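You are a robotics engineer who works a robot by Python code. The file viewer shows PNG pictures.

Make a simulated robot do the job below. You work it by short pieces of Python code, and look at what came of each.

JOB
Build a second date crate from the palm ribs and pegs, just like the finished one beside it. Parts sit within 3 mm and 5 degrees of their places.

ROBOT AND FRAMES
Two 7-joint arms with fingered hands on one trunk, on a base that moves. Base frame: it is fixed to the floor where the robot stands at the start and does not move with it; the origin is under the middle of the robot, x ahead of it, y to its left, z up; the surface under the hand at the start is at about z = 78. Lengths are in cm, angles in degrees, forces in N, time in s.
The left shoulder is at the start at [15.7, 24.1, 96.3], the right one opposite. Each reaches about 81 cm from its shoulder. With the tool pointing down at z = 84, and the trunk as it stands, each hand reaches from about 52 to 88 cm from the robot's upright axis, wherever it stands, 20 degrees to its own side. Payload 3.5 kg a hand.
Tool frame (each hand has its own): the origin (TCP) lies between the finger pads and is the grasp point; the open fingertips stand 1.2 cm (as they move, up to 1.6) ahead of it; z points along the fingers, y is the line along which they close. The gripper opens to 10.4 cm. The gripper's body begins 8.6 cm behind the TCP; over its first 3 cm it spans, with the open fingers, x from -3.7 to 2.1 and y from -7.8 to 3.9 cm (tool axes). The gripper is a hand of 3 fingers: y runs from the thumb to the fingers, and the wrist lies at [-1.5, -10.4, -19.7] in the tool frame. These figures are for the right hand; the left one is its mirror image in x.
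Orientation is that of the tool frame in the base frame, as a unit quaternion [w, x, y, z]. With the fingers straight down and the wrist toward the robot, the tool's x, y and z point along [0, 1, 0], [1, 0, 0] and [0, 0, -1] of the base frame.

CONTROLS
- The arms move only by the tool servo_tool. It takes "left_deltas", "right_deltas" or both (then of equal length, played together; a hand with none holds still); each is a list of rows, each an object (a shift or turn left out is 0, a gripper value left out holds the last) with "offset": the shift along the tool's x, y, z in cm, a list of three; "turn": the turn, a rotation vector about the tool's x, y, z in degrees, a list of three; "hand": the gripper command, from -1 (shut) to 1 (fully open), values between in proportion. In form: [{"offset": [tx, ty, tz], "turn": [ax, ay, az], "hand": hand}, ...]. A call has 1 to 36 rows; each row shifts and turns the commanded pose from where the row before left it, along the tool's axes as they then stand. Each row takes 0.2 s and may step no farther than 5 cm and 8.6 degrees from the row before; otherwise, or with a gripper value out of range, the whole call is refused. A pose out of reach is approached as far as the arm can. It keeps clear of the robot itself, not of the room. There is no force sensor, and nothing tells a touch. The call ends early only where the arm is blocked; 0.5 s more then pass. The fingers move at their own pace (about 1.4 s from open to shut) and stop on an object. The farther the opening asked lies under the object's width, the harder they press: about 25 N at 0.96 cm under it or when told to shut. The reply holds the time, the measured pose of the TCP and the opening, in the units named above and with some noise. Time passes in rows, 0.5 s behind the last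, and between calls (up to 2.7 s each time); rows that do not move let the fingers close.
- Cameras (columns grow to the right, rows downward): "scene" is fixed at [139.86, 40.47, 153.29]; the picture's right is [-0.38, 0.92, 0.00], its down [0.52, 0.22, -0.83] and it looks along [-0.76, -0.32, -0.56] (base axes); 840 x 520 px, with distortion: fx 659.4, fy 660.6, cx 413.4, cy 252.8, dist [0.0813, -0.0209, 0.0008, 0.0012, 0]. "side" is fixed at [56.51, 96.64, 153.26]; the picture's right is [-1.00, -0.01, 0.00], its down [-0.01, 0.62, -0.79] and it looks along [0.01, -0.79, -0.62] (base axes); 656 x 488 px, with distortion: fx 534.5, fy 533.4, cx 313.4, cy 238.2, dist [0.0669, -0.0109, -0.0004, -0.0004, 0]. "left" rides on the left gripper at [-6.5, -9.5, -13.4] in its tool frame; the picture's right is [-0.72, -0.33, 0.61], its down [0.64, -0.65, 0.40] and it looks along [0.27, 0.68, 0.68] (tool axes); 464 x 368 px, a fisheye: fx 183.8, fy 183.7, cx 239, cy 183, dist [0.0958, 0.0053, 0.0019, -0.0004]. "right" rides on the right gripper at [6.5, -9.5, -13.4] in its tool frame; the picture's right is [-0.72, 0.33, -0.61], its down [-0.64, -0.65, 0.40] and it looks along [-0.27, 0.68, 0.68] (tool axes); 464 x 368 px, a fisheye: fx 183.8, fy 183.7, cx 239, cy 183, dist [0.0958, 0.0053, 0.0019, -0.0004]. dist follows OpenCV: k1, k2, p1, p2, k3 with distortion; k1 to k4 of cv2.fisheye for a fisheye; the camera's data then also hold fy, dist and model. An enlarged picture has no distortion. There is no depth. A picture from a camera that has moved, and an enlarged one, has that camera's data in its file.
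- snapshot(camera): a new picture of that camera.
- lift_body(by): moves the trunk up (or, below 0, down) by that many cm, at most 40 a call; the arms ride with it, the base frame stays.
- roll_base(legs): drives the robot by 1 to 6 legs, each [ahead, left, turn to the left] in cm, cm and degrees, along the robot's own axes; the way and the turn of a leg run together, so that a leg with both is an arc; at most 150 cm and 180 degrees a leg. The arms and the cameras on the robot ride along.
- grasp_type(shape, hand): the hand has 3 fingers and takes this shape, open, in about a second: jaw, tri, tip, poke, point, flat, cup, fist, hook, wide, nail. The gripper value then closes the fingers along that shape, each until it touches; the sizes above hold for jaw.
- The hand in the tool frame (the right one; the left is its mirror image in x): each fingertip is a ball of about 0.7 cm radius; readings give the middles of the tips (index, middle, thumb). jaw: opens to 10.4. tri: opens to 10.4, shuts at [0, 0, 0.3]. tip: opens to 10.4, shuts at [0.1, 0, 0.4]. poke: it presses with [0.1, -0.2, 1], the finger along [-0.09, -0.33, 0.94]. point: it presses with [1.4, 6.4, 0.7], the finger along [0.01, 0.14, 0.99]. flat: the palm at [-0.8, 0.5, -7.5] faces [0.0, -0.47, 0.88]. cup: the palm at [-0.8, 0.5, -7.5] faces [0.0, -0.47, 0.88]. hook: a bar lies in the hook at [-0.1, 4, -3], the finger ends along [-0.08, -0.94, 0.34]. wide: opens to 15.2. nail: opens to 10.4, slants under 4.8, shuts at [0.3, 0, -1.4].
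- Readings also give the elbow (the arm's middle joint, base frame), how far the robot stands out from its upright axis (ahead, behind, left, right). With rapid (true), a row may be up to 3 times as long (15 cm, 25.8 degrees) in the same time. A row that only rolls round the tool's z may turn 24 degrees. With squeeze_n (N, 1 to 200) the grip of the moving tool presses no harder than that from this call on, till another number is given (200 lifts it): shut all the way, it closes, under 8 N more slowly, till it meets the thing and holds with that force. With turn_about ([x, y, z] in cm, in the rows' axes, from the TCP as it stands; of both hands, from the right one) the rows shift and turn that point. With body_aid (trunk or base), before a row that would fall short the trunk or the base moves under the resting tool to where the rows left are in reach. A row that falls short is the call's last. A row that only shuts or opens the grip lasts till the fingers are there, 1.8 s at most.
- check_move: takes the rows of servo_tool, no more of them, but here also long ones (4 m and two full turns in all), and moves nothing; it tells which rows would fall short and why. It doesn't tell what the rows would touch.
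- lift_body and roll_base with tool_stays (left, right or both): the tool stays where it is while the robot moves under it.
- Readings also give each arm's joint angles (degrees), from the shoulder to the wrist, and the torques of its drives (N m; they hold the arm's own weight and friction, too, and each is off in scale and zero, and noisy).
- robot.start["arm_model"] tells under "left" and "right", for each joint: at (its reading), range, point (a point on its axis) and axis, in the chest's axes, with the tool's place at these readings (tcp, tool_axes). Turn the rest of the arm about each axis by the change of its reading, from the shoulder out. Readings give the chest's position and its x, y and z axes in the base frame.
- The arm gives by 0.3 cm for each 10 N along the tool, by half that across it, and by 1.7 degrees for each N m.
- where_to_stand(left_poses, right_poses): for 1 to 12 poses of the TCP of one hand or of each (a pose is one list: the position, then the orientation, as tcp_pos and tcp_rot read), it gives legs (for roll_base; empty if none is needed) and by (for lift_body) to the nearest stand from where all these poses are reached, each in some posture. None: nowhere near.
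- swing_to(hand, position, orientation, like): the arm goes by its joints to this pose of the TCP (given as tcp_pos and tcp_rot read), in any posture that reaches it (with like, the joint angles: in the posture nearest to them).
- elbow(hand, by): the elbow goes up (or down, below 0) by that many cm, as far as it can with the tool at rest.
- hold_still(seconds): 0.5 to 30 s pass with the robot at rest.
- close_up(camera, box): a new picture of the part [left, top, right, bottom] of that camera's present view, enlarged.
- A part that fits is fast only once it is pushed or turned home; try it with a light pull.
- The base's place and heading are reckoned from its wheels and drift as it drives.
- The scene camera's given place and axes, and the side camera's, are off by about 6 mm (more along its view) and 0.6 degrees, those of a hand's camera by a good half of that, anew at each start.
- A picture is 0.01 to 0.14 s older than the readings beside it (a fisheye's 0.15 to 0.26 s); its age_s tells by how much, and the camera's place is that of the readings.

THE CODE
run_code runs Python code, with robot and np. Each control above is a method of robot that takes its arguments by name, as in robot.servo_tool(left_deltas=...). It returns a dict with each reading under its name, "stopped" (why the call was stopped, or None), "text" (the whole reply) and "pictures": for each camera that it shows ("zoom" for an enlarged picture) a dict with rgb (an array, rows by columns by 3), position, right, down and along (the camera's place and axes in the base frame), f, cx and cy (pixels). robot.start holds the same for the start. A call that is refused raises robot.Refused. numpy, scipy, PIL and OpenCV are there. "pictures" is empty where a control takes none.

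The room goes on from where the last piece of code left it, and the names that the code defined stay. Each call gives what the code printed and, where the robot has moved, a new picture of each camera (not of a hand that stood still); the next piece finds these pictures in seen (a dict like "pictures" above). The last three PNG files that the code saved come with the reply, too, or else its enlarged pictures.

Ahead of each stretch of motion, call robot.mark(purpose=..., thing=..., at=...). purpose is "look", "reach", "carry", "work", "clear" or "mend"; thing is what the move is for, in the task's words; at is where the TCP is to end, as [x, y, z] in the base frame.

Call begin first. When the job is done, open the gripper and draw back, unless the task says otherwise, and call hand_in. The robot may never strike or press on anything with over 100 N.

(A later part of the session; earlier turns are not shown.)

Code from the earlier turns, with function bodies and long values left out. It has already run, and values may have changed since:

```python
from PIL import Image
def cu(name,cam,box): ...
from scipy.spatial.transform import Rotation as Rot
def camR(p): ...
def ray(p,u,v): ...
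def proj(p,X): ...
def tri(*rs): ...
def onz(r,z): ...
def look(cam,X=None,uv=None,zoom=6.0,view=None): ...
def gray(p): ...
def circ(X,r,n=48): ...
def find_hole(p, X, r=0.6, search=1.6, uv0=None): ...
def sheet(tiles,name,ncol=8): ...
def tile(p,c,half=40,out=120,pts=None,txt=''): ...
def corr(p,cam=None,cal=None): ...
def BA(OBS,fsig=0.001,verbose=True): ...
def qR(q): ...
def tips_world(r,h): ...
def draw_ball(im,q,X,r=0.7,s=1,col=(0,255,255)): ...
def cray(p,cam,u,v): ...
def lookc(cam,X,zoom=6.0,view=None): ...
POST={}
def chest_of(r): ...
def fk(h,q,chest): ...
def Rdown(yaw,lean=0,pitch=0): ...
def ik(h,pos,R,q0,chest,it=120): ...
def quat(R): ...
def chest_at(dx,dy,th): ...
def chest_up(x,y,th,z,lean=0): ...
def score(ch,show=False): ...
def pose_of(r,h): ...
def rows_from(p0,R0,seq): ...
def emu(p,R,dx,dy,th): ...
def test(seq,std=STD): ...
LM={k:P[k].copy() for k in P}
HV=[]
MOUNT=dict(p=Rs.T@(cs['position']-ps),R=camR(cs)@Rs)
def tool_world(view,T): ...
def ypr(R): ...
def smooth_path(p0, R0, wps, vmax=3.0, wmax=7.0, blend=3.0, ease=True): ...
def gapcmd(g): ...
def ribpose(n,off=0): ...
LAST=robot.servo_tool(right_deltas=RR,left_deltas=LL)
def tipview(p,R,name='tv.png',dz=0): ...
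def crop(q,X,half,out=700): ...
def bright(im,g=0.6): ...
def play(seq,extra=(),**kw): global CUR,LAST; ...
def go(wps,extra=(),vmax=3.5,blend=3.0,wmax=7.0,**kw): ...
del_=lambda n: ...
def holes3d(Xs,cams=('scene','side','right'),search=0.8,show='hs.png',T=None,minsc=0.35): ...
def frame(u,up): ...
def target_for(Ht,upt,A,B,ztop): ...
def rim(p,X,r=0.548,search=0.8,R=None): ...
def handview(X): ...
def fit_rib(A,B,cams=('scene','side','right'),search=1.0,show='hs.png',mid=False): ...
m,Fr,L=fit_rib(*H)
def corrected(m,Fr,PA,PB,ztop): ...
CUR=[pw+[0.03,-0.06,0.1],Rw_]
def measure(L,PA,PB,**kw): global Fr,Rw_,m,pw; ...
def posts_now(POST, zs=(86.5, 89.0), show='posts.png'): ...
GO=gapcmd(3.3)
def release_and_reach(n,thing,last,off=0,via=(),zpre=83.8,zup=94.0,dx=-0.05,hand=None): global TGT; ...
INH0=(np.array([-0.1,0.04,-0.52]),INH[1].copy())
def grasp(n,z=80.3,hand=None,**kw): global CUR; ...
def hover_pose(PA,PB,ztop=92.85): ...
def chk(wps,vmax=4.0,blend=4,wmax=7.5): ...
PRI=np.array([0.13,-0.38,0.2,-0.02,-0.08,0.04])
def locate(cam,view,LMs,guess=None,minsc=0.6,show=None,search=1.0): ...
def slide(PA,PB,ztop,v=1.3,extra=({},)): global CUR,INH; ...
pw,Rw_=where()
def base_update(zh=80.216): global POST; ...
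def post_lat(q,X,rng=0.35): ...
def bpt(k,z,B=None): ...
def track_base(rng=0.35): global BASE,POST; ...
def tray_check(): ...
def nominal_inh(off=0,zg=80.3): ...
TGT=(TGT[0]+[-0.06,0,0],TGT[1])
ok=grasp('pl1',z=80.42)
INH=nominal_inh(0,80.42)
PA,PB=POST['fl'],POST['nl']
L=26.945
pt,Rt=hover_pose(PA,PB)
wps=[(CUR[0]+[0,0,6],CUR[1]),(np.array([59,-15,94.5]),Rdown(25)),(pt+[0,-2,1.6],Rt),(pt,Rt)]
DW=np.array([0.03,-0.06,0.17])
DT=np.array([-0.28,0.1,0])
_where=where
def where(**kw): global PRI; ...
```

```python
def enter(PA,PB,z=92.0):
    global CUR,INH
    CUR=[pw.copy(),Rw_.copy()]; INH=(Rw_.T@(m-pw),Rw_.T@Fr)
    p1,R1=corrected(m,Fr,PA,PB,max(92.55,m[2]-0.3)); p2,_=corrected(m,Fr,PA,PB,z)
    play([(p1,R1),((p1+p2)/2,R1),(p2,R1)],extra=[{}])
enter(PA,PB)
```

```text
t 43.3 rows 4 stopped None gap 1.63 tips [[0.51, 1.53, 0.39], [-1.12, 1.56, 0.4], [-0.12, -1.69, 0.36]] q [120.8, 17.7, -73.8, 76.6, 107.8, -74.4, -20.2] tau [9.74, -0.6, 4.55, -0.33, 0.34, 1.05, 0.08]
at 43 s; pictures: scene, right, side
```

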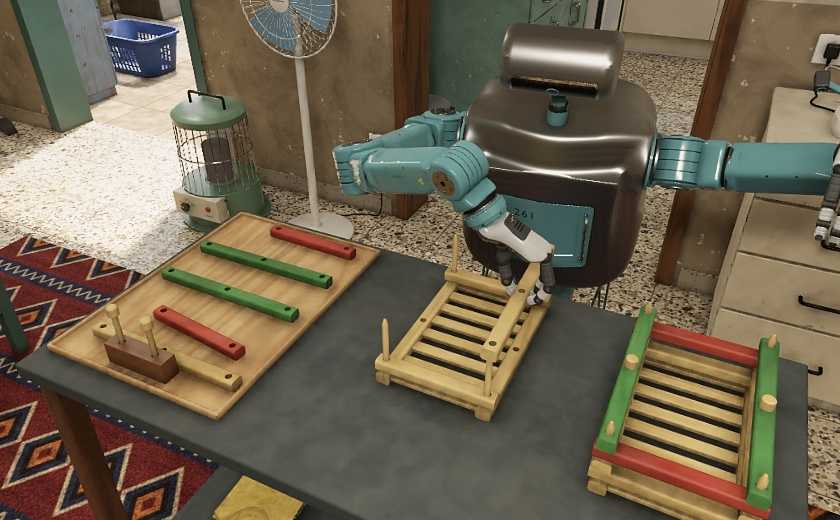

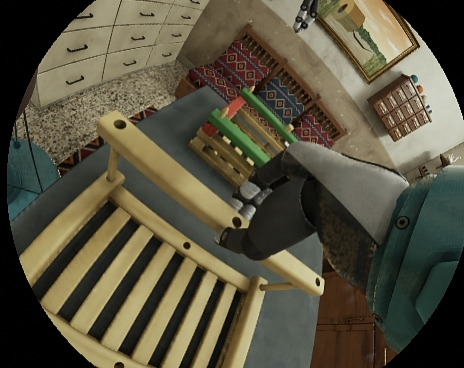

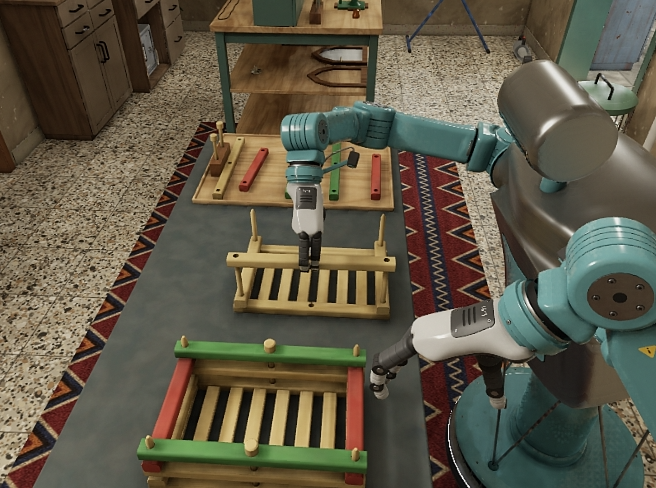

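```python
measure(L,PA,PB,mid=True)
```

```text
right 1 holes; cam shift/rot [ 0.322  0.151  0.199 -0.01  -0.083  0.032] sd [0.041 0.051 0.102] rms px 0.01
world [57.878 23.747 91.692] [86.708  1.162  0.98 ] | cmd [57.843 23.698 91.609] [86.559  1.44   1.161] | reading [57.96 23.89 91.55] [86.789  1.29   0.996]
views [(-1, 'scene'), (-1, 'side'), (-1, 'right'), (0, 'scene'), (0, 'right'), (1, 'side'), (1, 'right')] rms 2.03 handcam off [ 0.007 -0.081  0.025] bias [-0.11 -0.1   1.59 -0.08  0.64 -0.21  0.04]
 A [71.703 22.934 92.082] B [44.793 24.293 92.261] slope 0.38 roll 1.87 sd [0.003 0.005 0.005 0.425 0.024 0.012]
err A [0.02  0.196 1.932] err B [-0.003 -0.192  2.111] in hand [-0.369 -0.102 -0.489] [ 1.622  0.594 -0.639]
at 43 s; pictures: hs.png
```

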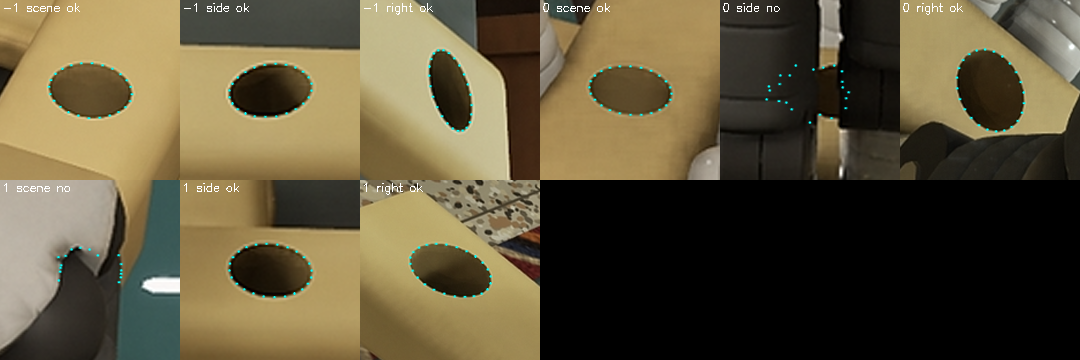

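```python
m2,F2,_=fit_rib(m-Fr[:,0]*L/2,m+Fr[:,0]*L/2,cams=('scene','side'),mid=True,show=None)
print(m2-F2[:,0]*L/2-PA,m2+F2[:,0]*L/2-PB)
H=holes3d([m2-F2[:,0]*L/2,m2,m2+F2[:,0]*L/2],show=None)
t=[crop(lookc(c,X),X+[0,0,0.5],110,450)['rgb'] for c in('scene','side') for X in(PA,PB)]
Image.fromarray(np.hstack(t)).save('pa.png')
print(HV[-1]['view']['age_s'],seen['scene']['age_s'])
```

```text
views [(-1, 'scene'), (-1, 'side'), (0, 'scene'), (1, 'side')] rms 0.14 handcam off [ 0. -0. -0.] bias [0.09 0.02 0.11 0.07]
 A [71.693 22.981 92.112] B [44.773 24.143 92.151] slope 0.08 roll 0.31 sd [0.002 0.002 0.002 0.28  0.018 0.013]
[0.01  0.244 1.962] [-0.023 -0.342  2.001]
hole [71.724 22.939 92.118] [0.047, 0.047, 0.082] ['scene', 'side', 'right']
hole [58.21  23.605 92.147] [0.051, 0.051] ['scene', 'right']
hole [44.818 24.33  92.303] [0.01, 0.01] ['side', 'right']
0.196 0.032
at 43 s; pictures: pa.png
```

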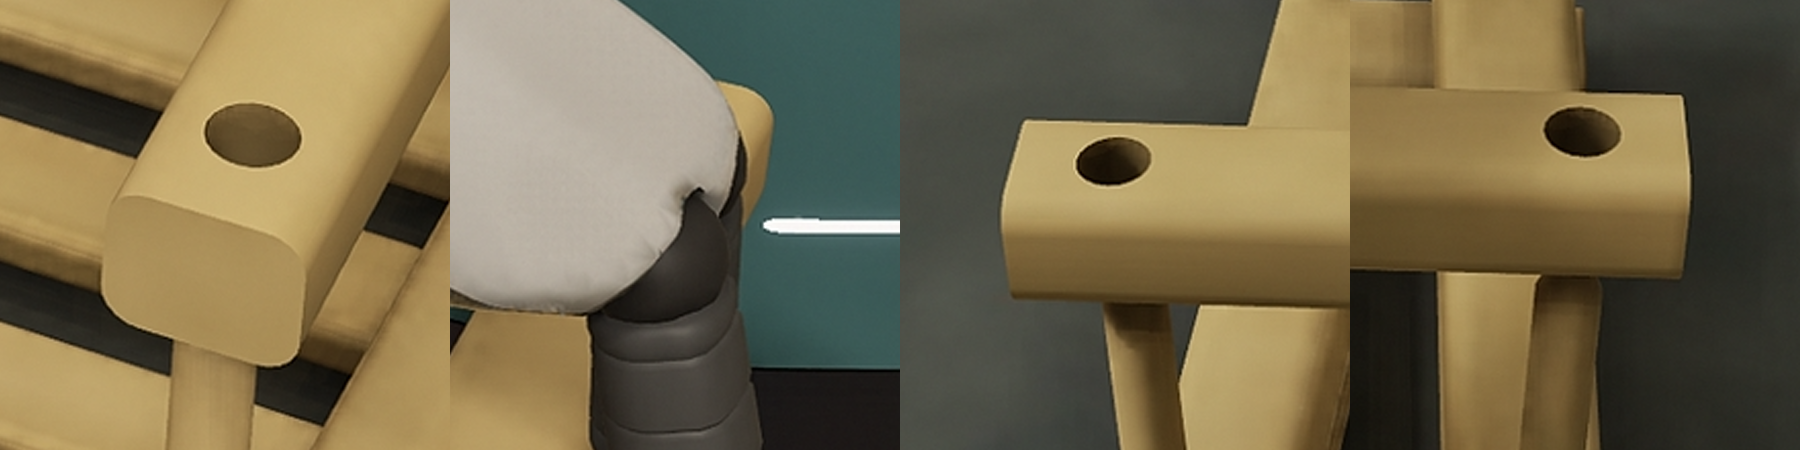

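```python
LAST=robot.hold_still(seconds=0.6); print(LAST['right_tcp_pos'],LAST['right_fingertips'],LAST['right_joint angles'],LAST['right_joint torques'])
measure(L,PA,PB,mid=True)
m2,F2,_=fit_rib(m-Fr[:,0]*L/2,m+Fr[:,0]*L/2,cams=('scene','side'),mid=True,show=None)
print(m2-F2[:,0]*L/2-PA,m2+F2[:,0]*L/2-PB)
track_base()
```

```text
[57.97, 23.91, 91.54] [[0.51, 1.53, 0.39], [-1.12, 1.56, 0.4], [-0.12, -1.69, 0.36]] [120.8, 17.7, -73.8, 76.6, 107.8, -74.4, -20.2] [10.03, -0.38, 4.77, 0.06, 0.4, 0.93, 0.08]
right 1 holes; cam shift/rot [ 0.304  0.078  0.181 -0.019 -0.079  0.032] sd [0.04  0.047 0.095] rms px 0.01
world [57.878 23.698 91.659] [86.681  1.15   1.009] | cmd [57.843 23.698 91.609] [86.559  1.44   1.161] | reading [57.97 23.91 91.54] [86.789  1.293  1.111]
views [(-1, 'scene'), (-1, 'side'), (-1, 'right'), (0, 'scene'), (0, 'right'), (1, 'side'), (1, 'right')] rms 0.2 handcam off [ 0.017 -0.023 -0.037] bias [0.1  0.01 0.02 0.12 0.19 0.03 0.16]
 A [71.71  23.057 92.068] B [44.786 24.131 92.149] slope 0.17 roll 0.49 sd [0.002 0.002 0.002 0.193 0.011 0.006]
err A [0.026 0.319 1.918] err B [-0.01  -0.354  1.999] in hand [-0.367 -0.074 -0.458] [ 0.237  0.368 -1.298]
views [(-1, 'scene'), (-1, 'side'), (0, 'scene'), (1, 'side')] rms 0.19 handcam off [ 0.  0. -0.] bias [0.1  0.07 0.09 0.09]
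 A [71.708 23.054 92.066] B [44.785 24.148 92.158] slope 0.20 roll 0.25 sd [0.002 0.002 0.002 0.286 0.017 0.013]
[0.025 0.317 1.916] [-0.011 -0.337  2.008]
base [57.687 15.15  -3.71 ] moved [-0.002  0.006  0.007] [('nr', 'scene', np.float64(2.4), np.float64(0.0)), ('nr', 'side', np.float64(3.8), np.float64(-0.01)), ('nl', 'side', np.float64(5.4), np.float64(-0.0)), ('fr', 'scene', np.float64(7.3), np.float64(0.0)), ('fr', 'side', np.float64(5.4), np.float64(0.01)), ('fl', 'side', np.float64(2.1), np.float64(0.0))]
at 44 s; pictures: scene, side, hs.png
```

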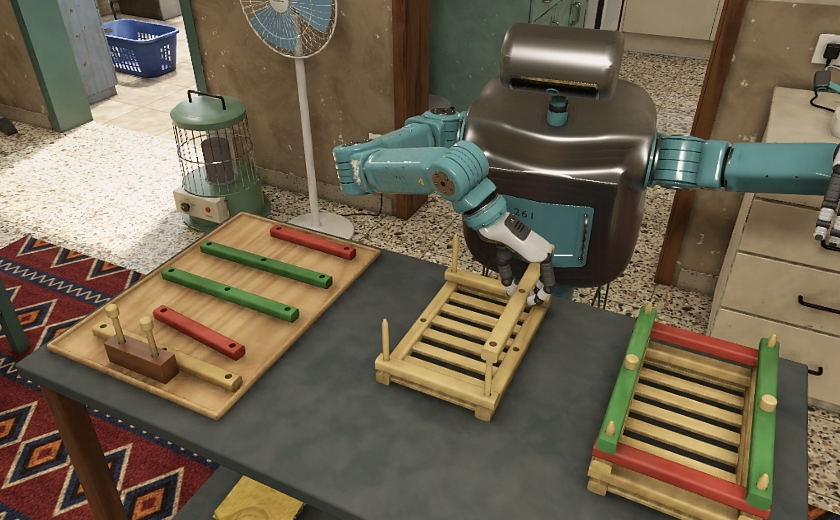

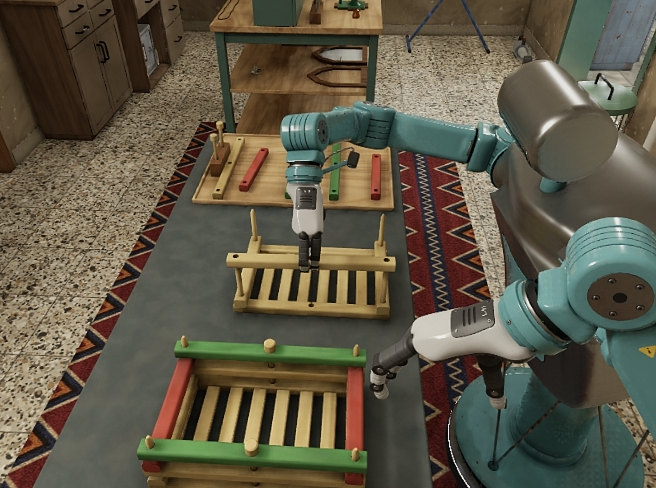

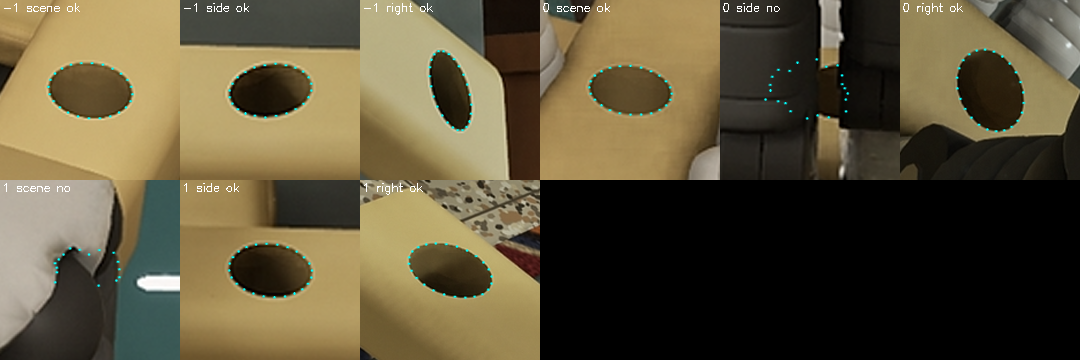

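```python
CUR=[pw.copy(),Rw_.copy()]; INH=(Rw_.T@(m-pw),Rw_.T@Fr)
p1,R1=corrected(m,Fr,PA,PB,92.3); print(ypr(R1),p1-pw)
play([(p1,R1),(p1-[0,0,0.05],R1),(p1-[0,0,0.4],R1),(p1-[0,0,0.8],R1)],extra=[{}])
```

```text
[85.254  1.65   0.777] [-0.004  0.03   0.191]
t 44.9 rows 5 stopped None gap 1.62 tips [[0.51, 1.53, 0.39], [-1.12, 1.56, 0.4], [-0.12, -1.69, 0.36]] q [120.0, 18.7, -74.1, 78.8, 106.4, -72.5, -18.1] tau [9.87, 0.55, 4.81, 0.38, 0.37, 1.05, 0.12]
at 45 s; pictures: scene, right, side
```

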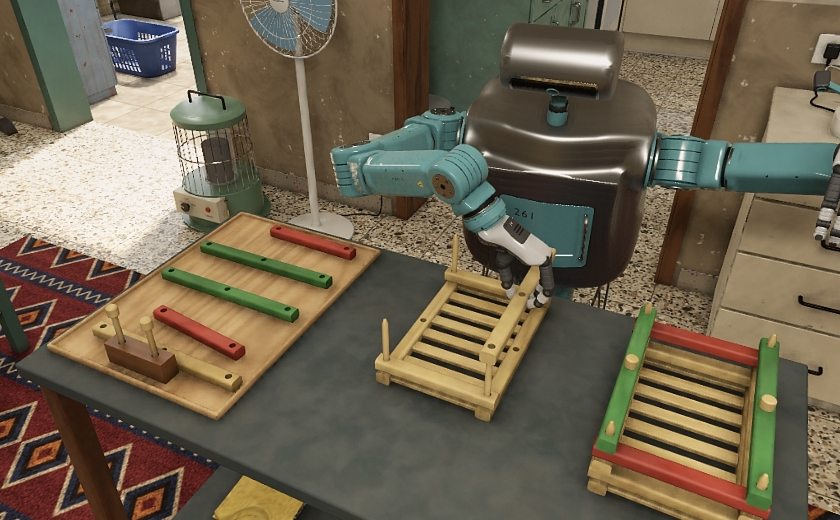

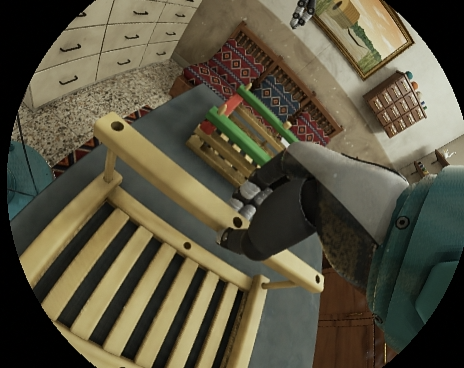

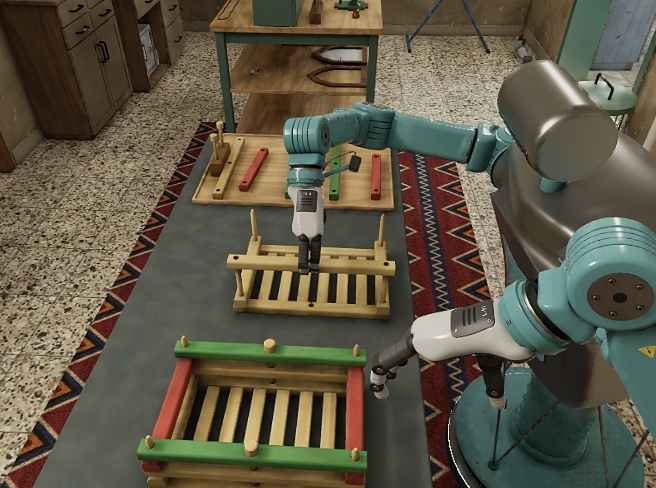

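```python
measure(L,PA,PB,mid=True)
m2,F2,_=fit_rib(m-Fr[:,0]*L/2,m+Fr[:,0]*L/2,cams=('scene','side'),mid=True,show=None)
print(m2-F2[:,0]*L/2-PA,m2+F2[:,0]*L/2-PB)
```

```text
right 1 holes; cam shift/rot [ 0.379  0.083  0.207 -0.016 -0.093  0.03 ] sd [0.044 0.05  0.103] rms px 0.01
world [57.921 23.823 91.105] [85.116  1.907  0.686] | cmd [57.874 23.728 91.05 ] [85.254  1.65   0.777] | reading [57.9  23.75 90.83] [85.3    1.984  0.836]
views [(-1, 'scene'), (-1, 'side'), (-1, 'right'), (0, 'scene'), (0, 'right'), (1, 'side'), (1, 'right')] rms 0.2 handcam off [-0.027 -0.076 -0.078] bias [0.07 0.05 0.02 0.1  0.21 0.04 0.25]
 A [71.697 22.848 91.548] B [44.801 24.466 91.471] slope -0.16 roll -0.09 sd [0.002 0.002 0.002 0.195 0.014 0.006]
err A [0.014 0.11  1.398] err B [ 0.005 -0.019  1.321] in hand [-0.335 -0.125 -0.414] [ 0.178 -0.086 -0.417]
views [(-1, 'scene'), (-1, 'side'), (0, 'scene'), (1, 'side')] rms 0.14 handcam off [ 0. -0.  0.] bias [0.1  0.06 0.11 0.07]
 A [71.693 22.853 91.554] B [44.796 24.448 91.449] slope -0.22 roll -0.20 sd [0.002 0.002 0.002 0.28  0.021 0.013]
[0.01  0.115 1.404] [-0.001 -0.036  1.299]
at 45 s; pictures: hs.png
```

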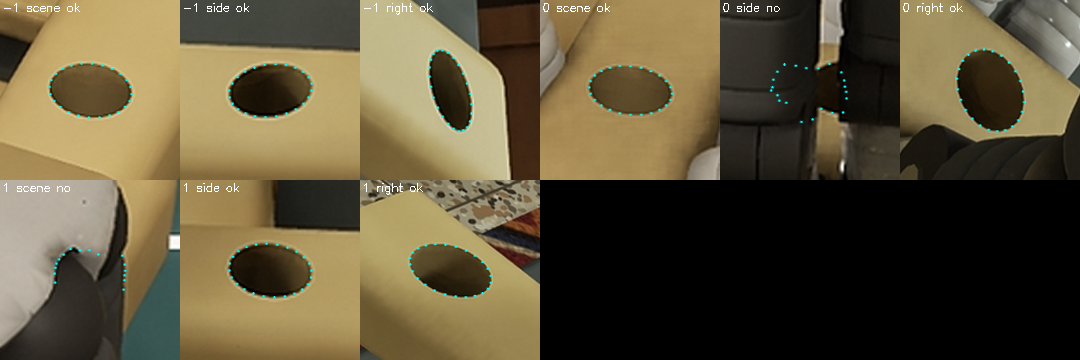

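```python
def slide(PA,PB,ztop,v=1.3,extra=({},)):
    global CUR,INH
    CUR=[pw.copy(),Rw_.copy()]; INH=(Rw_.T@(m-pw),Rw_.T@Fr)
    p1,R1=corrected(m,Fr,PA,PB,m[2]); D=m[2]-ztop; gap=m[2]-2-90.15
    ds=[gap-0.45,gap-0.1,gap+0.35,gap+0.9,gap+1.7]
    ds=([0.0] if -0.1<gap<=0.45 else [])+[d for d in ds if d>0]
    while ds[-1]+v<D-0.7: ds.append(ds[-1]+v)
    ds=[d for d in ds if d<D-0.6]+[D-0.4,D]
    seq=[(p1-[0,0,d],R1) for d in ds]
    t=robot.check_move(right_deltas=rows_from(*CUR,seq))['text']
    if not t.startswith('every row is in reach'): print(t); return
    play(seq,extra=list(extra))
slide(PA,PB,84.25)
```

```text
t 46.9 rows 9 stopped None gap 1.54 tips [[0.51, 1.53, 0.39], [-1.12, 1.56, 0.4], [-0.12, -1.69, 0.36]] q [113.2, 21.1, -78.0, 84.0, 102.1, -65.7, -18.4] tau [9.77, -0.7, 4.97, 0.27, 0.37, 1.07, 0.05]
at 47 s; pictures: scene, right, side
```

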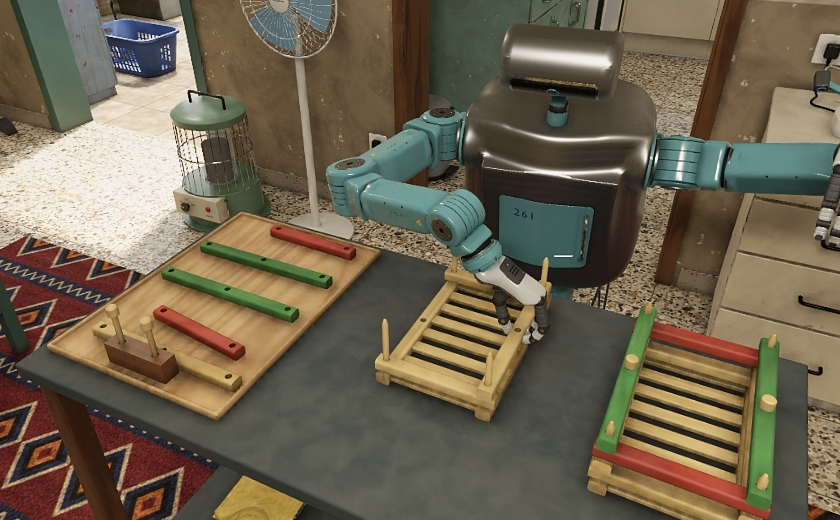

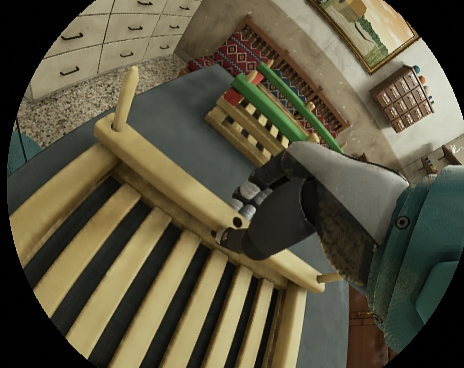

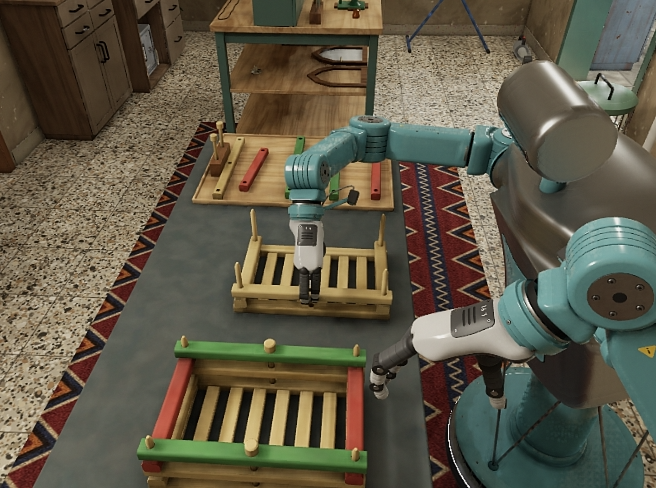

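```python
track_base()
def seat_view(PA,PB,z):
    t=[crop(lookc(c,np.r_[X[:2],z]),np.r_[X[:2],z-1],120,420)['rgb'] for c in('scene','side') for X in(PA,PB)]
    Image.fromarray(np.hstack(t)).save('pa.png')
seat_view(PA,PB,84.2)
LM.pop('hole_l',None)
H=holes3d([bpt('hole_l',84.2)],cams=('scene',),show=None); print(bpt('hole_l',84.2))
```

```text
base [57.686 15.15  -3.706] moved [-0.002 -0.     0.004] [('nr', 'side', np.float64(2.3), np.float64(-0.01)), ('nl', 'scene', np.float64(8.0), np.float64(0.0)), ('nl', 'side', np.float64(5.2), np.float64(-0.0)), ('fr', 'scene', np.float64(7.3), np.float64(0.0)), ('fr', 'side', np.float64(5.4), np.float64(0.0)), ('fl', 'scene', np.float64(6.0), np.float64(-0.0)), ('fl', 'side', np.float64(5.9), np.float64(0.0))]
hole [58.145 23.565 84.2  ] single ['scene']
[58.234 23.617 84.2  ]
at 47 s; pictures: pa.png
```

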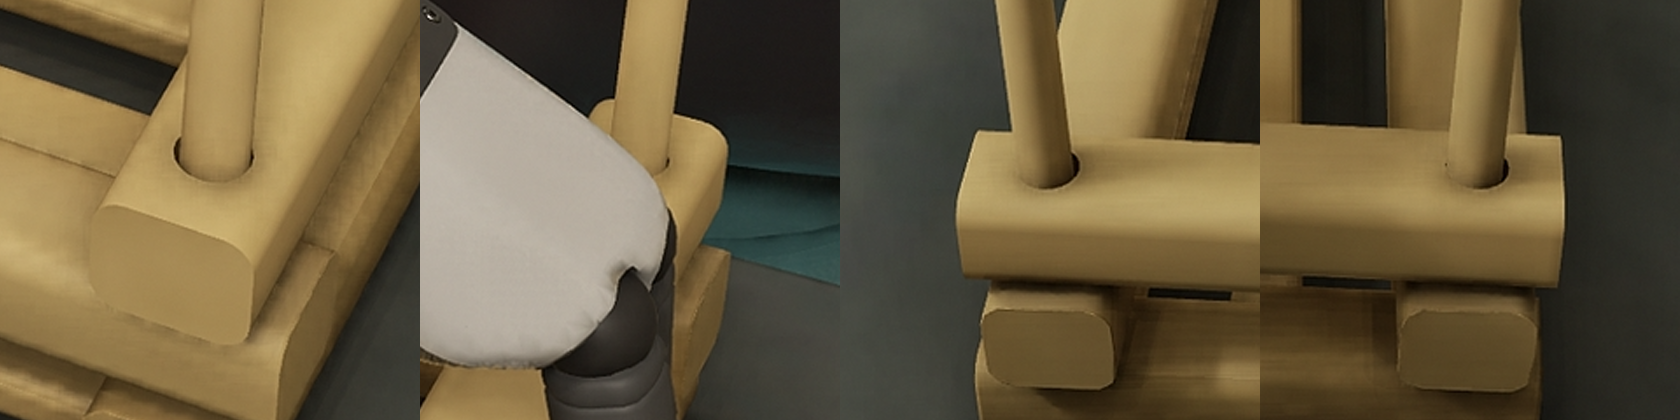

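```python
c,y=ribpose('pl2',6.8); TGT=(c+[-0.05,0,0],y); print(TGT)
CUR=[CUR[0],CUR[1]]
wps=[(np.r_[CUR[0][:2],94],CUR[1]),(np.array([66,0,94.5]),Rdown(40)),(np.array([76,-16,89]),Rdown(y)),(np.r_[TGT[0][:2]+[-0.3,0.3],84.5],Rdown(y)),(np.r_[TGT[0][:2],83.3],Rdown(y))]
if chk(wps+[(np.r_[TGT[0][:2],80.3],Rdown(y))],blend=2.5):
    robot.mark(purpose='clear',thing='long plain palm rib',at=[57.9,23.7,94])
    play([],extra=[{'hand':GO}])
    robot.mark(purpose='reach',thing='second long plain palm rib',at=[81.4,-22.6,80.3])
    go(wps,vmax=4,blend=2.5,wmax=7.5,extra=[{}])
    pw,Rw_=where()
    tipview(pw,Rw_)
```

```text
(array([ 81.424, -22.622,  80.797]), np.float64(-4.652603343613265))
every row is in reach
t 48.0 rows 1 stopped None gap 3.09 tips [[0.5, 2.35, 0.37], [-1.13, 2.39, 0.38], [-0.08, -2.51, 0.39]] q [113.2, 21.0, -77.9, 83.9, 102.2, -65.7, -18.4] tau [9.76, 0.12, 4.87, 0.51, 0.38, 0.87, 0.11]
t 52.5 rows 21 stopped None gap 3.14 tips [[0.58, 2.42, 0.34], [-1.13, 2.39, 0.38], [0.0, -2.48, 0.31]] q [117.5, 33.1, -81.4, 22.5, 82.3, -61.6, -1.9] tau [10.27, -1.47, 2.03, 1.42, 0.21, 1.02, 0.06]
right 4 holes; cam shift/rot [ 0.083 -0.43   0.129  0.07  -0.021  0.044] sd [0.023 0.016 0.018] rms px 0.23
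world [ 81.268 -22.527  83.108] [-4.477  0.221  0.421] | cmd [ 81.424 -22.622  83.3  ] [-4.653  0.    -0.   ] | reading [ 81.45 -22.49  82.98] [-4.296  0.174  0.318]
at 52 s; pictures: scene, right, side, tv.png
```

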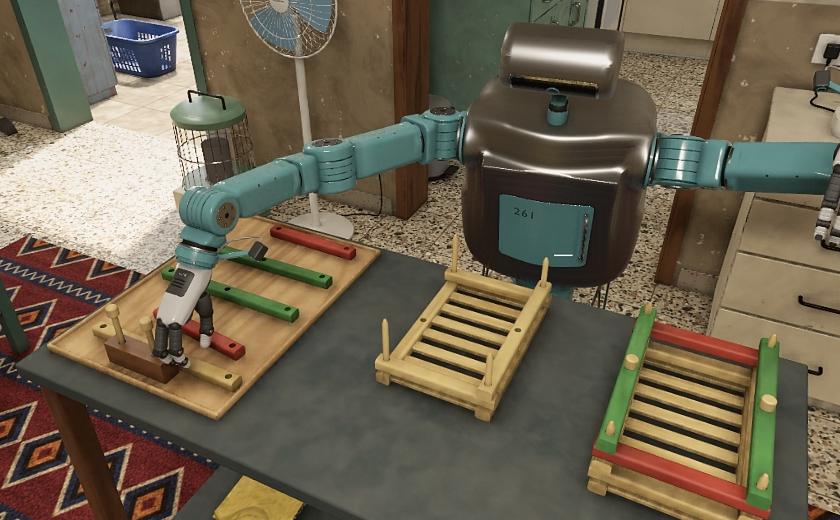

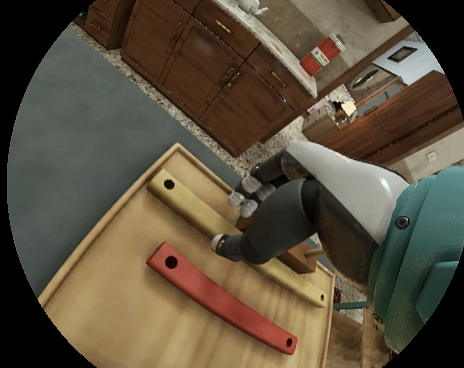

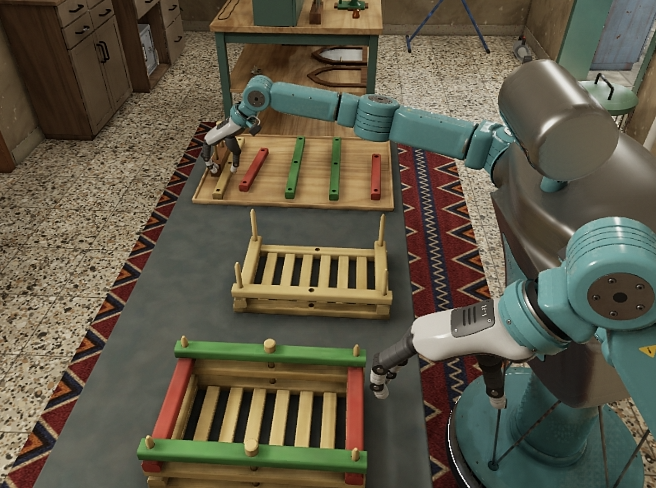

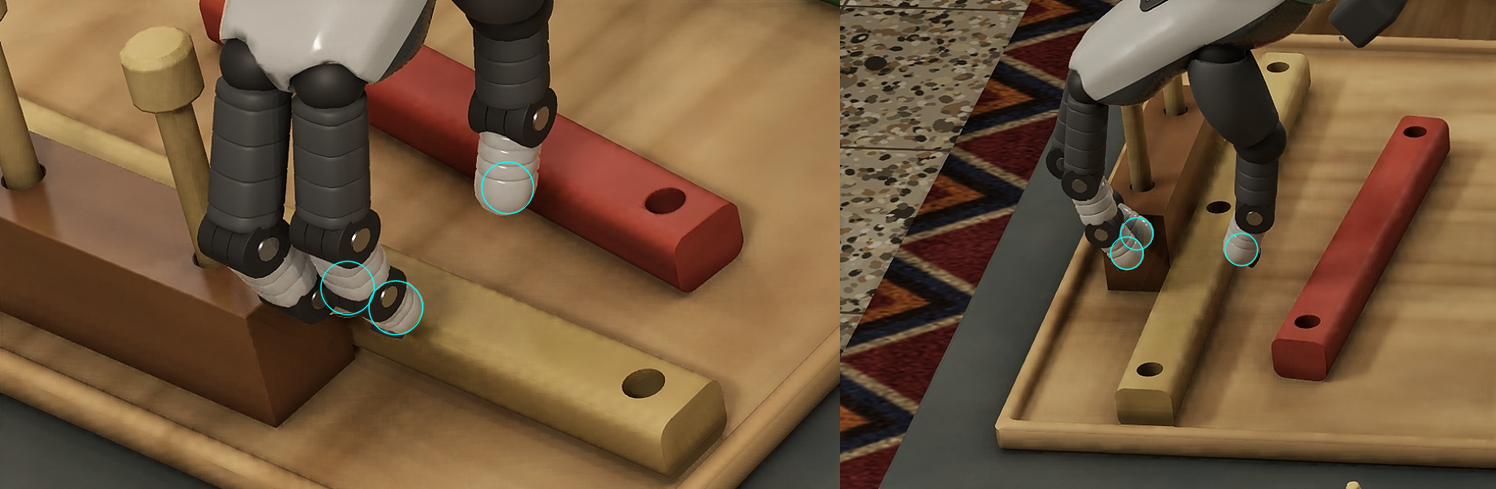

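```python
ok=grasp('pl2',z=80.25)
INH=nominal_inh(6.8,80.25)
robot.mark(purpose='carry',thing='second long plain palm rib',at=[50.4,7.1,83.7])
if ok: play([(CUR[0]+d,CUR[1]) for d in([-0.15,0,0.5],[-0.5,0.1,1.6],[-1.0,0.3,3.0],[-1.6,0.6,4.0])],extra=[{}])
```

```text
t 54.7 rows 6 stopped None gap 1.79 tips [[0.5, 1.39, 0.42], [-1.16, 1.58, 0.42], [0.01, -1.87, 0.31]] q [113.9, 35.8, -81.3, 27.9, 80.9, -58.1, 1.9] tau [10.39, 0.07, 2.27, 1.74, 0.16, 1.09, 0.12]
t 56.1 rows 5 stopped None gap 1.48 tips [[0.8, 1.33, 0.48], [-1.16, 1.58, 0.42], [-0.06, -1.89, 0.29]] q [118.8, 41.8, -85.5, 40.9, 80.4, -62.4, 9.8] tau [10.55, -1.27, 3.48, 0.5, 0.1, 0.88, 0.02]
at 56 s; pictures: scene, right, side
```

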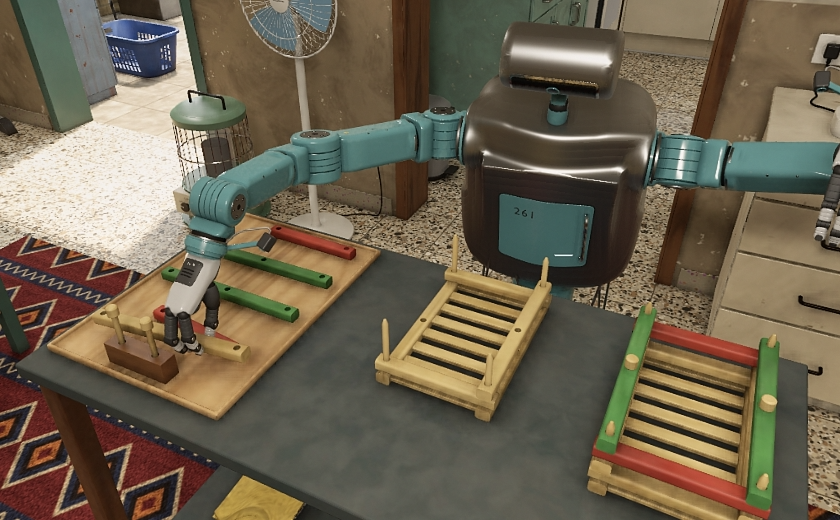

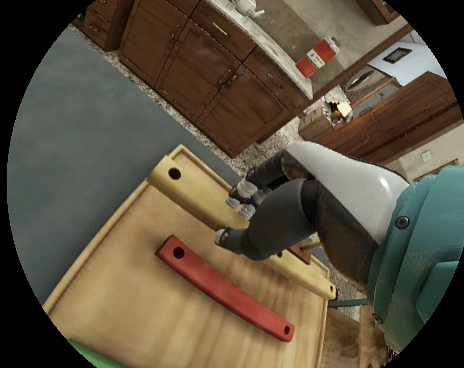

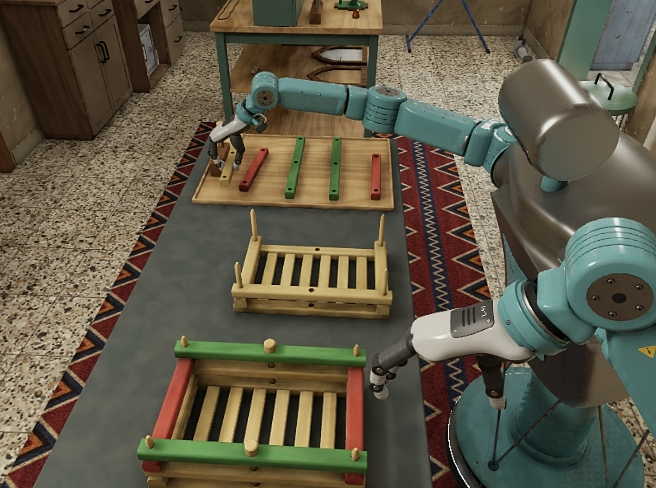

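```python
PA,PB=POST['fr'],POST['nr']
measure(L,PA,PB,mid=True,search=2.0)
```

```text
right 2 holes; cam shift/rot [-0.023 -0.484  0.244 -0.082 -0.065  0.058] sd [0.025 0.021 0.039] rms px 0.07
world [ 79.89  -22.06   84.204] [-5.011 -0.105 -0.308] | cmd [ 79.824 -22.022  84.25 ] [-4.653  0.     0.   ] | reading [ 80.11 -22.08  83.95] [-4.944 -0.014 -0.324]
views [(0, 'side'), (1, 'scene'), (1, 'side'), (1, 'right')] rms 0.11 handcam off [-0.012  0.037 -0.043] bias [-0.05  0.13 -0.03  0.19]
 A [ 79.497 -42.145  83.579] B [ 79.826 -15.246  85.116] slope 3.27 roll 1.10 sd [0.005 0.004 0.004 0.023 0.266 0.029]
err A [  8.916 -47.957  -6.571] err B [ 36.133 -22.799  -5.034] in hand [-6.63   0.352 -0.132] [ 1.052  3.171 -5.008]
at 56 s; pictures: hs.png
```

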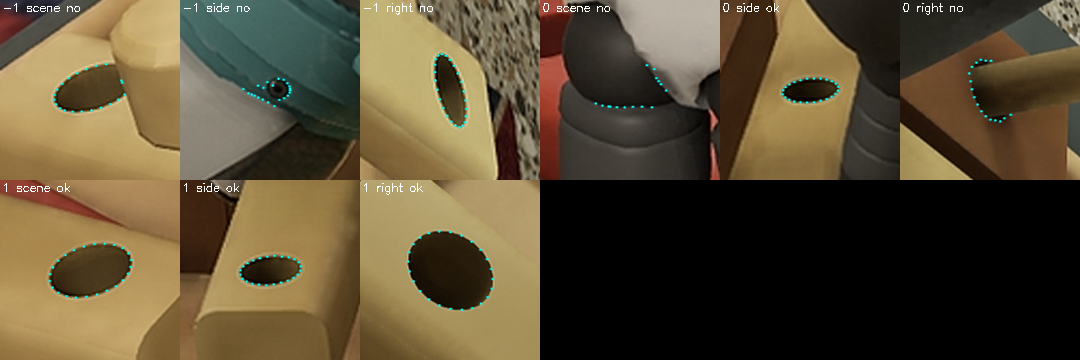

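```python
CUR=[pw.copy(),Rw_.copy()]; INH=(Rw_.T@(m-pw),Rw_.T@Fr)
pt,Rt=hover_pose(PA,PB,93.3); print(pt,ypr(Rt))
Rz=lambda a:Rot.from_euler('z',a,degrees=True).as_matrix()
y1=ypr(Rt)[0]
wps=[(np.array([74,-20,91.]),Rz(-5-y1)@Rt),(np.array([66,-15,95.5]),Rz(10-y1)@Rt),(pt+[1,-2,1.8],Rt),(pt,Rt)]
if chk(wps,vmax=3.2,wmax=6.5,blend=3.0): go(wps,vmax=3.2,blend=3.0,wmax=6.5,extra=[{},{}])
```

```text
[50.543  7.268 92.781] [81.961  1.188 -3.457]
every row is in reach
t 60.7 rows 23 stopped None gap 1.51 tips [[0.97, 1.32, 0.45], [-1.01, 1.64, 0.31], [0.15, -1.89, 0.26]] q [125.4, 53.7, -74.1, 112.7, 114.5, -72.5, -14.7] tau [7.01, -1.33, 4.61, -1.34, 0.62, 1.04, 0.1]
at 61 s; pictures: scene, right, side
```

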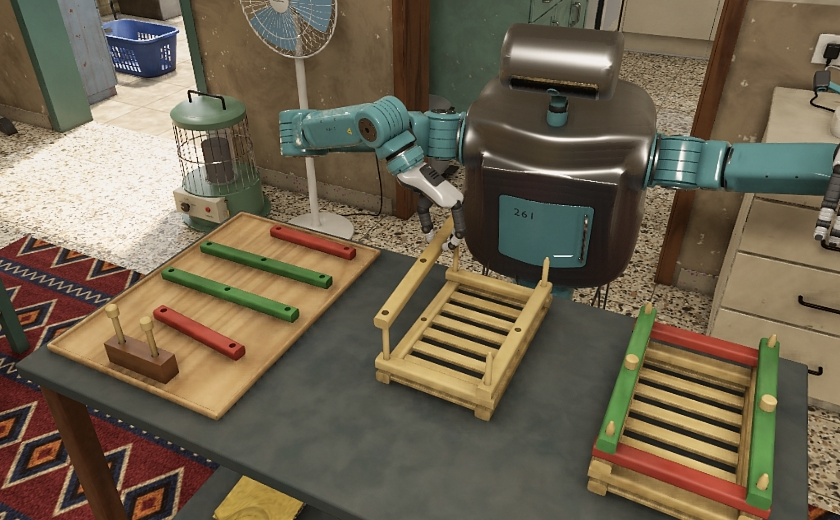

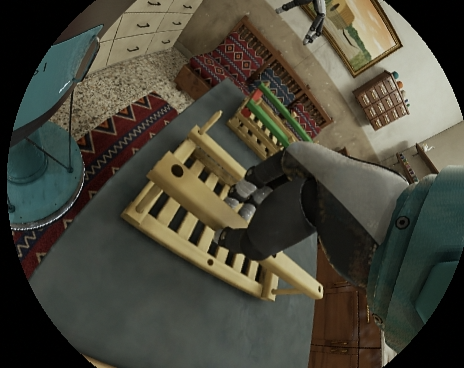

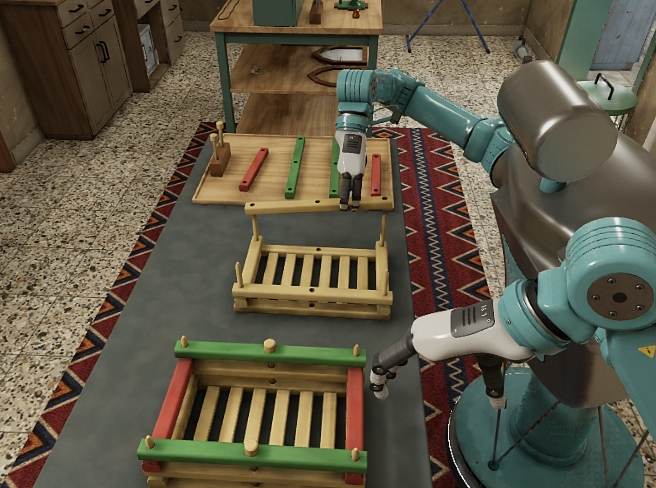

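```python
measure(L,PA,PB,mid=True,search=2.0); track_base()
```

```text
right 1 holes; cam shift/rot [ 0.443  0.115  0.282 -0.008 -0.107  0.032] sd [0.09  0.058 0.143] rms px 0.02
world [50.701  7.111 92.881] [82.161  0.986 -3.496] | cmd [50.543  7.268 92.781] [81.961  1.188 -3.457] | reading [50.44  7.12 92.71] [82.196  1.04  -3.288]
views [(-1, 'side'), (0, 'scene'), (0, 'side'), (1, 'side')] rms 0.21 handcam off [0. 0. 0.] bias [0.06 0.08 0.06 0.08]
 A [70.474  5.811 91.4  ] B [43.704  7.39  94.03 ] slope 5.60 roll 0.99 sd [0.003 0.003 0.003 0.36  0.054 0.075]
err A [-0.107 -0.001  1.25 ] err B [ 0.011 -0.164  3.88 ] in hand [-6.378  0.357  0.546] [ 1.204  5.584 -0.104]
base [57.518 15.159 -4.113] moved [-0.168  0.009 -0.407] [('nr', 'scene', np.float64(0.8), np.float64(-0.52)), ('nr', 'side', np.float64(1.6), np.float64(-0.0)), ('nl', 'scene', np.float64(7.9), np.float64(0.0)), ('nl', 'side', np.float64(2.7), np.float64(-0.0)), ('fr', 'scene', np.float64(0.5), np.float64(-0.09)), ('fr', 'side', np.float64(0.8), np.float64(0.0)), ('fl', 'scene', np.float64(6.3), np.float64(0.0)), ('fl', 'side', np.float64(5.8), np.float64(0.01))]
at 61 s; pictures: hs.png
```

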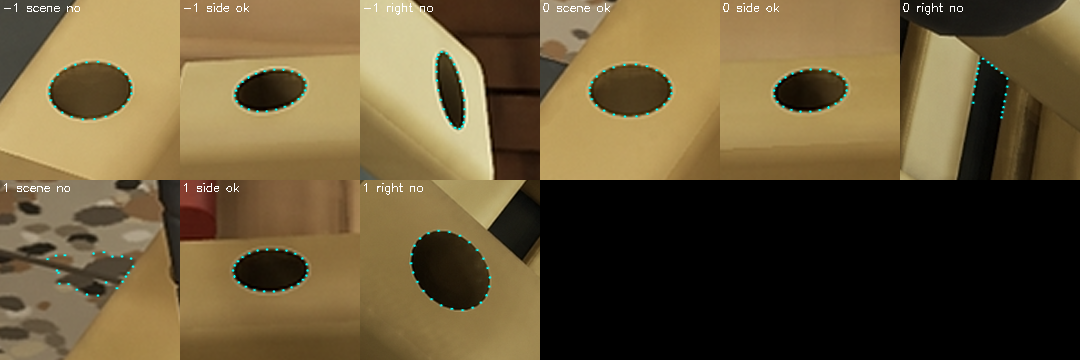

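```python
INH=(Rw_.T@(m-pw),Rw_.T@Fr)
track_base(); PA,PB=POST['fr'],POST['nr']; LM['hole_r']=bpt('hole_r',80.216); print(PA,PB)
measure(L,PA,PB,mid=True)
seat_view(PA,PB,91.5)
posts_now(POST)
```

```text
base [57.519 15.158 -4.112] moved [ 0.001 -0.001  0.002] [('nr', 'scene', np.float64(0.7), np.float64(-0.01)), ('nr', 'side', np.float64(1.7), np.float64(0.01)), ('nl', 'scene', np.float64(7.8), np.float64(0.01)), ('nl', 'side', np.float64(2.3), np.float64(0.0)), ('fl', 'scene', np.float64(6.4), np.float64(0.0)), ('fl', 'side', np.float64(5.6), np.float64(-0.0))]
[70.348  5.729 90.15 ] [43.473  7.661 90.15 ]
right 1 holes; cam shift/rot [ 0.285  0.156  0.196 -0.01  -0.074  0.037] sd [0.06  0.047 0.09 ] rms px 0.02
world [50.535  7.152 92.789] [82.165  0.984 -3.463] | cmd [50.543  7.268 92.781] [81.961  1.188 -3.457] | reading [50.44  7.12 92.71] [82.196  1.04  -3.288]
views [(-1, 'scene'), (-1, 'side'), (0, 'scene'), (0, 'side'), (1, 'side')] rms 0.22 handcam off [-0. -0.  0.] bias [0.07 0.02 0.11 0.03 0.07]
 A [70.471  5.844 91.428] B [43.69   7.344 93.993] slope 5.46 roll 1.03 sd [0.002 0.003 0.002 0.306 0.022 0.034]
err A [0.123 0.114 1.278] err B [ 0.217 -0.318  3.843] in hand [-6.545  0.332  0.464] [ 0.014 -0.171 -0.175]
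at 61 s; pictures: hs.png, pa.png, posts.png
```

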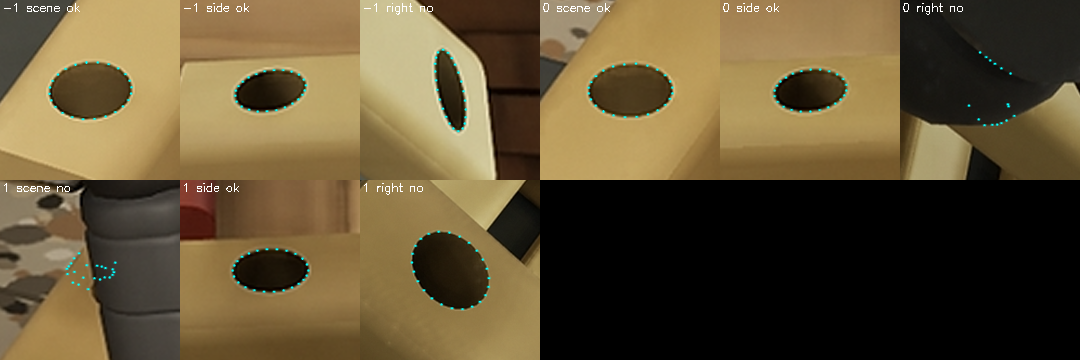

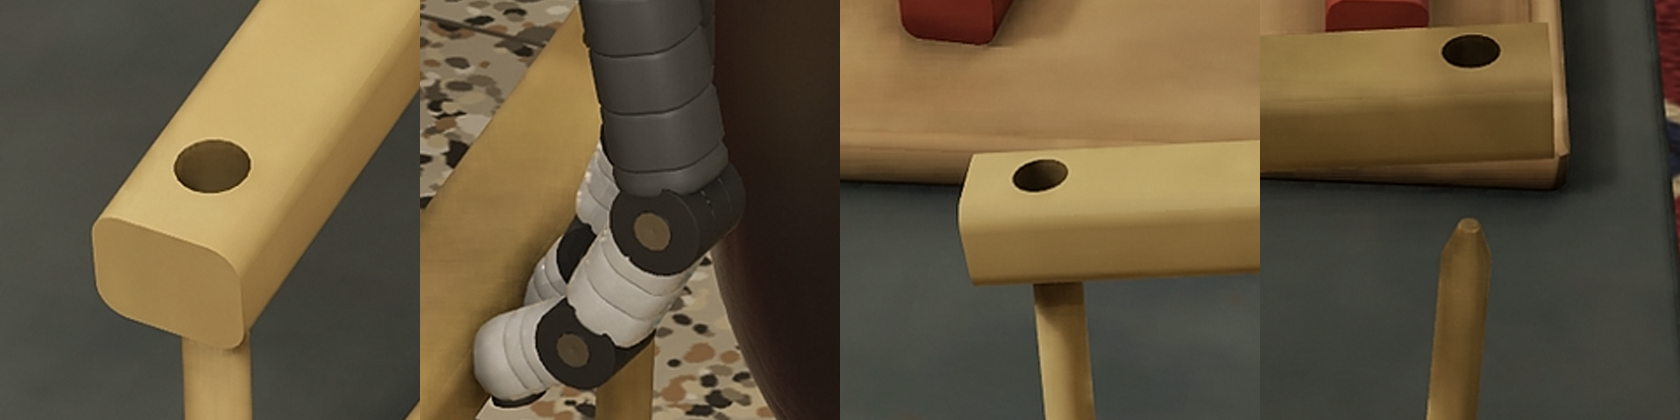

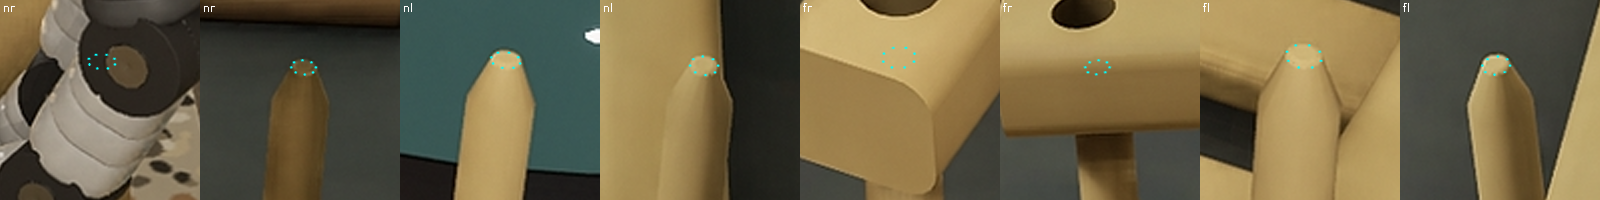

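```python
def rib_at(zA,slope):
    d=np.array(PB)-PA; d[2]=0; d/=np.linalg.norm(d); s=np.radians(slope)
    F_=frame(d*np.cos(s)+np.array([0,0,np.sin(s)]),np.array([0,0,1.]))
    Ab=np.r_[PA[:2],zA-2.0]; mm=Ab+2*F_[:,2]+F_[:,0]*L/2
    R=F_@INH[1].T; return mm-R@INH[0],R
CUR=[pw.copy(),Rw_.copy()]; INH=(Rw_.T@(m-pw),Rw_.T@Fr)
seq=[rib_at(91.43,s) for s in(4.6,3.3,2.2,1.7)]
for s in seq: print(s[0]-pw,ypr(s[1]))
play(seq,extra=[{}])
```

```text
[ 0.043  0.2   -0.302] [81.147  1.888 -4.413]
[-0.021  0.205 -0.753] [81.172  1.796 -5.709]
[-0.068  0.208 -1.135] [81.193  1.718 -6.806]
[-0.086  0.21  -1.309] [81.202  1.683 -7.305]
t 62.2 rows 5 stopped None gap 1.54 tips [[0.88, 1.31, 0.36], [-1.01, 1.64, 0.31], [0.15, -1.89, 0.26]] q [123.8, 56.1, -75.4, 117.8, 109.9, -67.6, -13.6] tau [6.74, -0.89, 4.61, -1.39, 0.17, 1.14, 0.08]
at 62 s; pictures: scene, right, side
```

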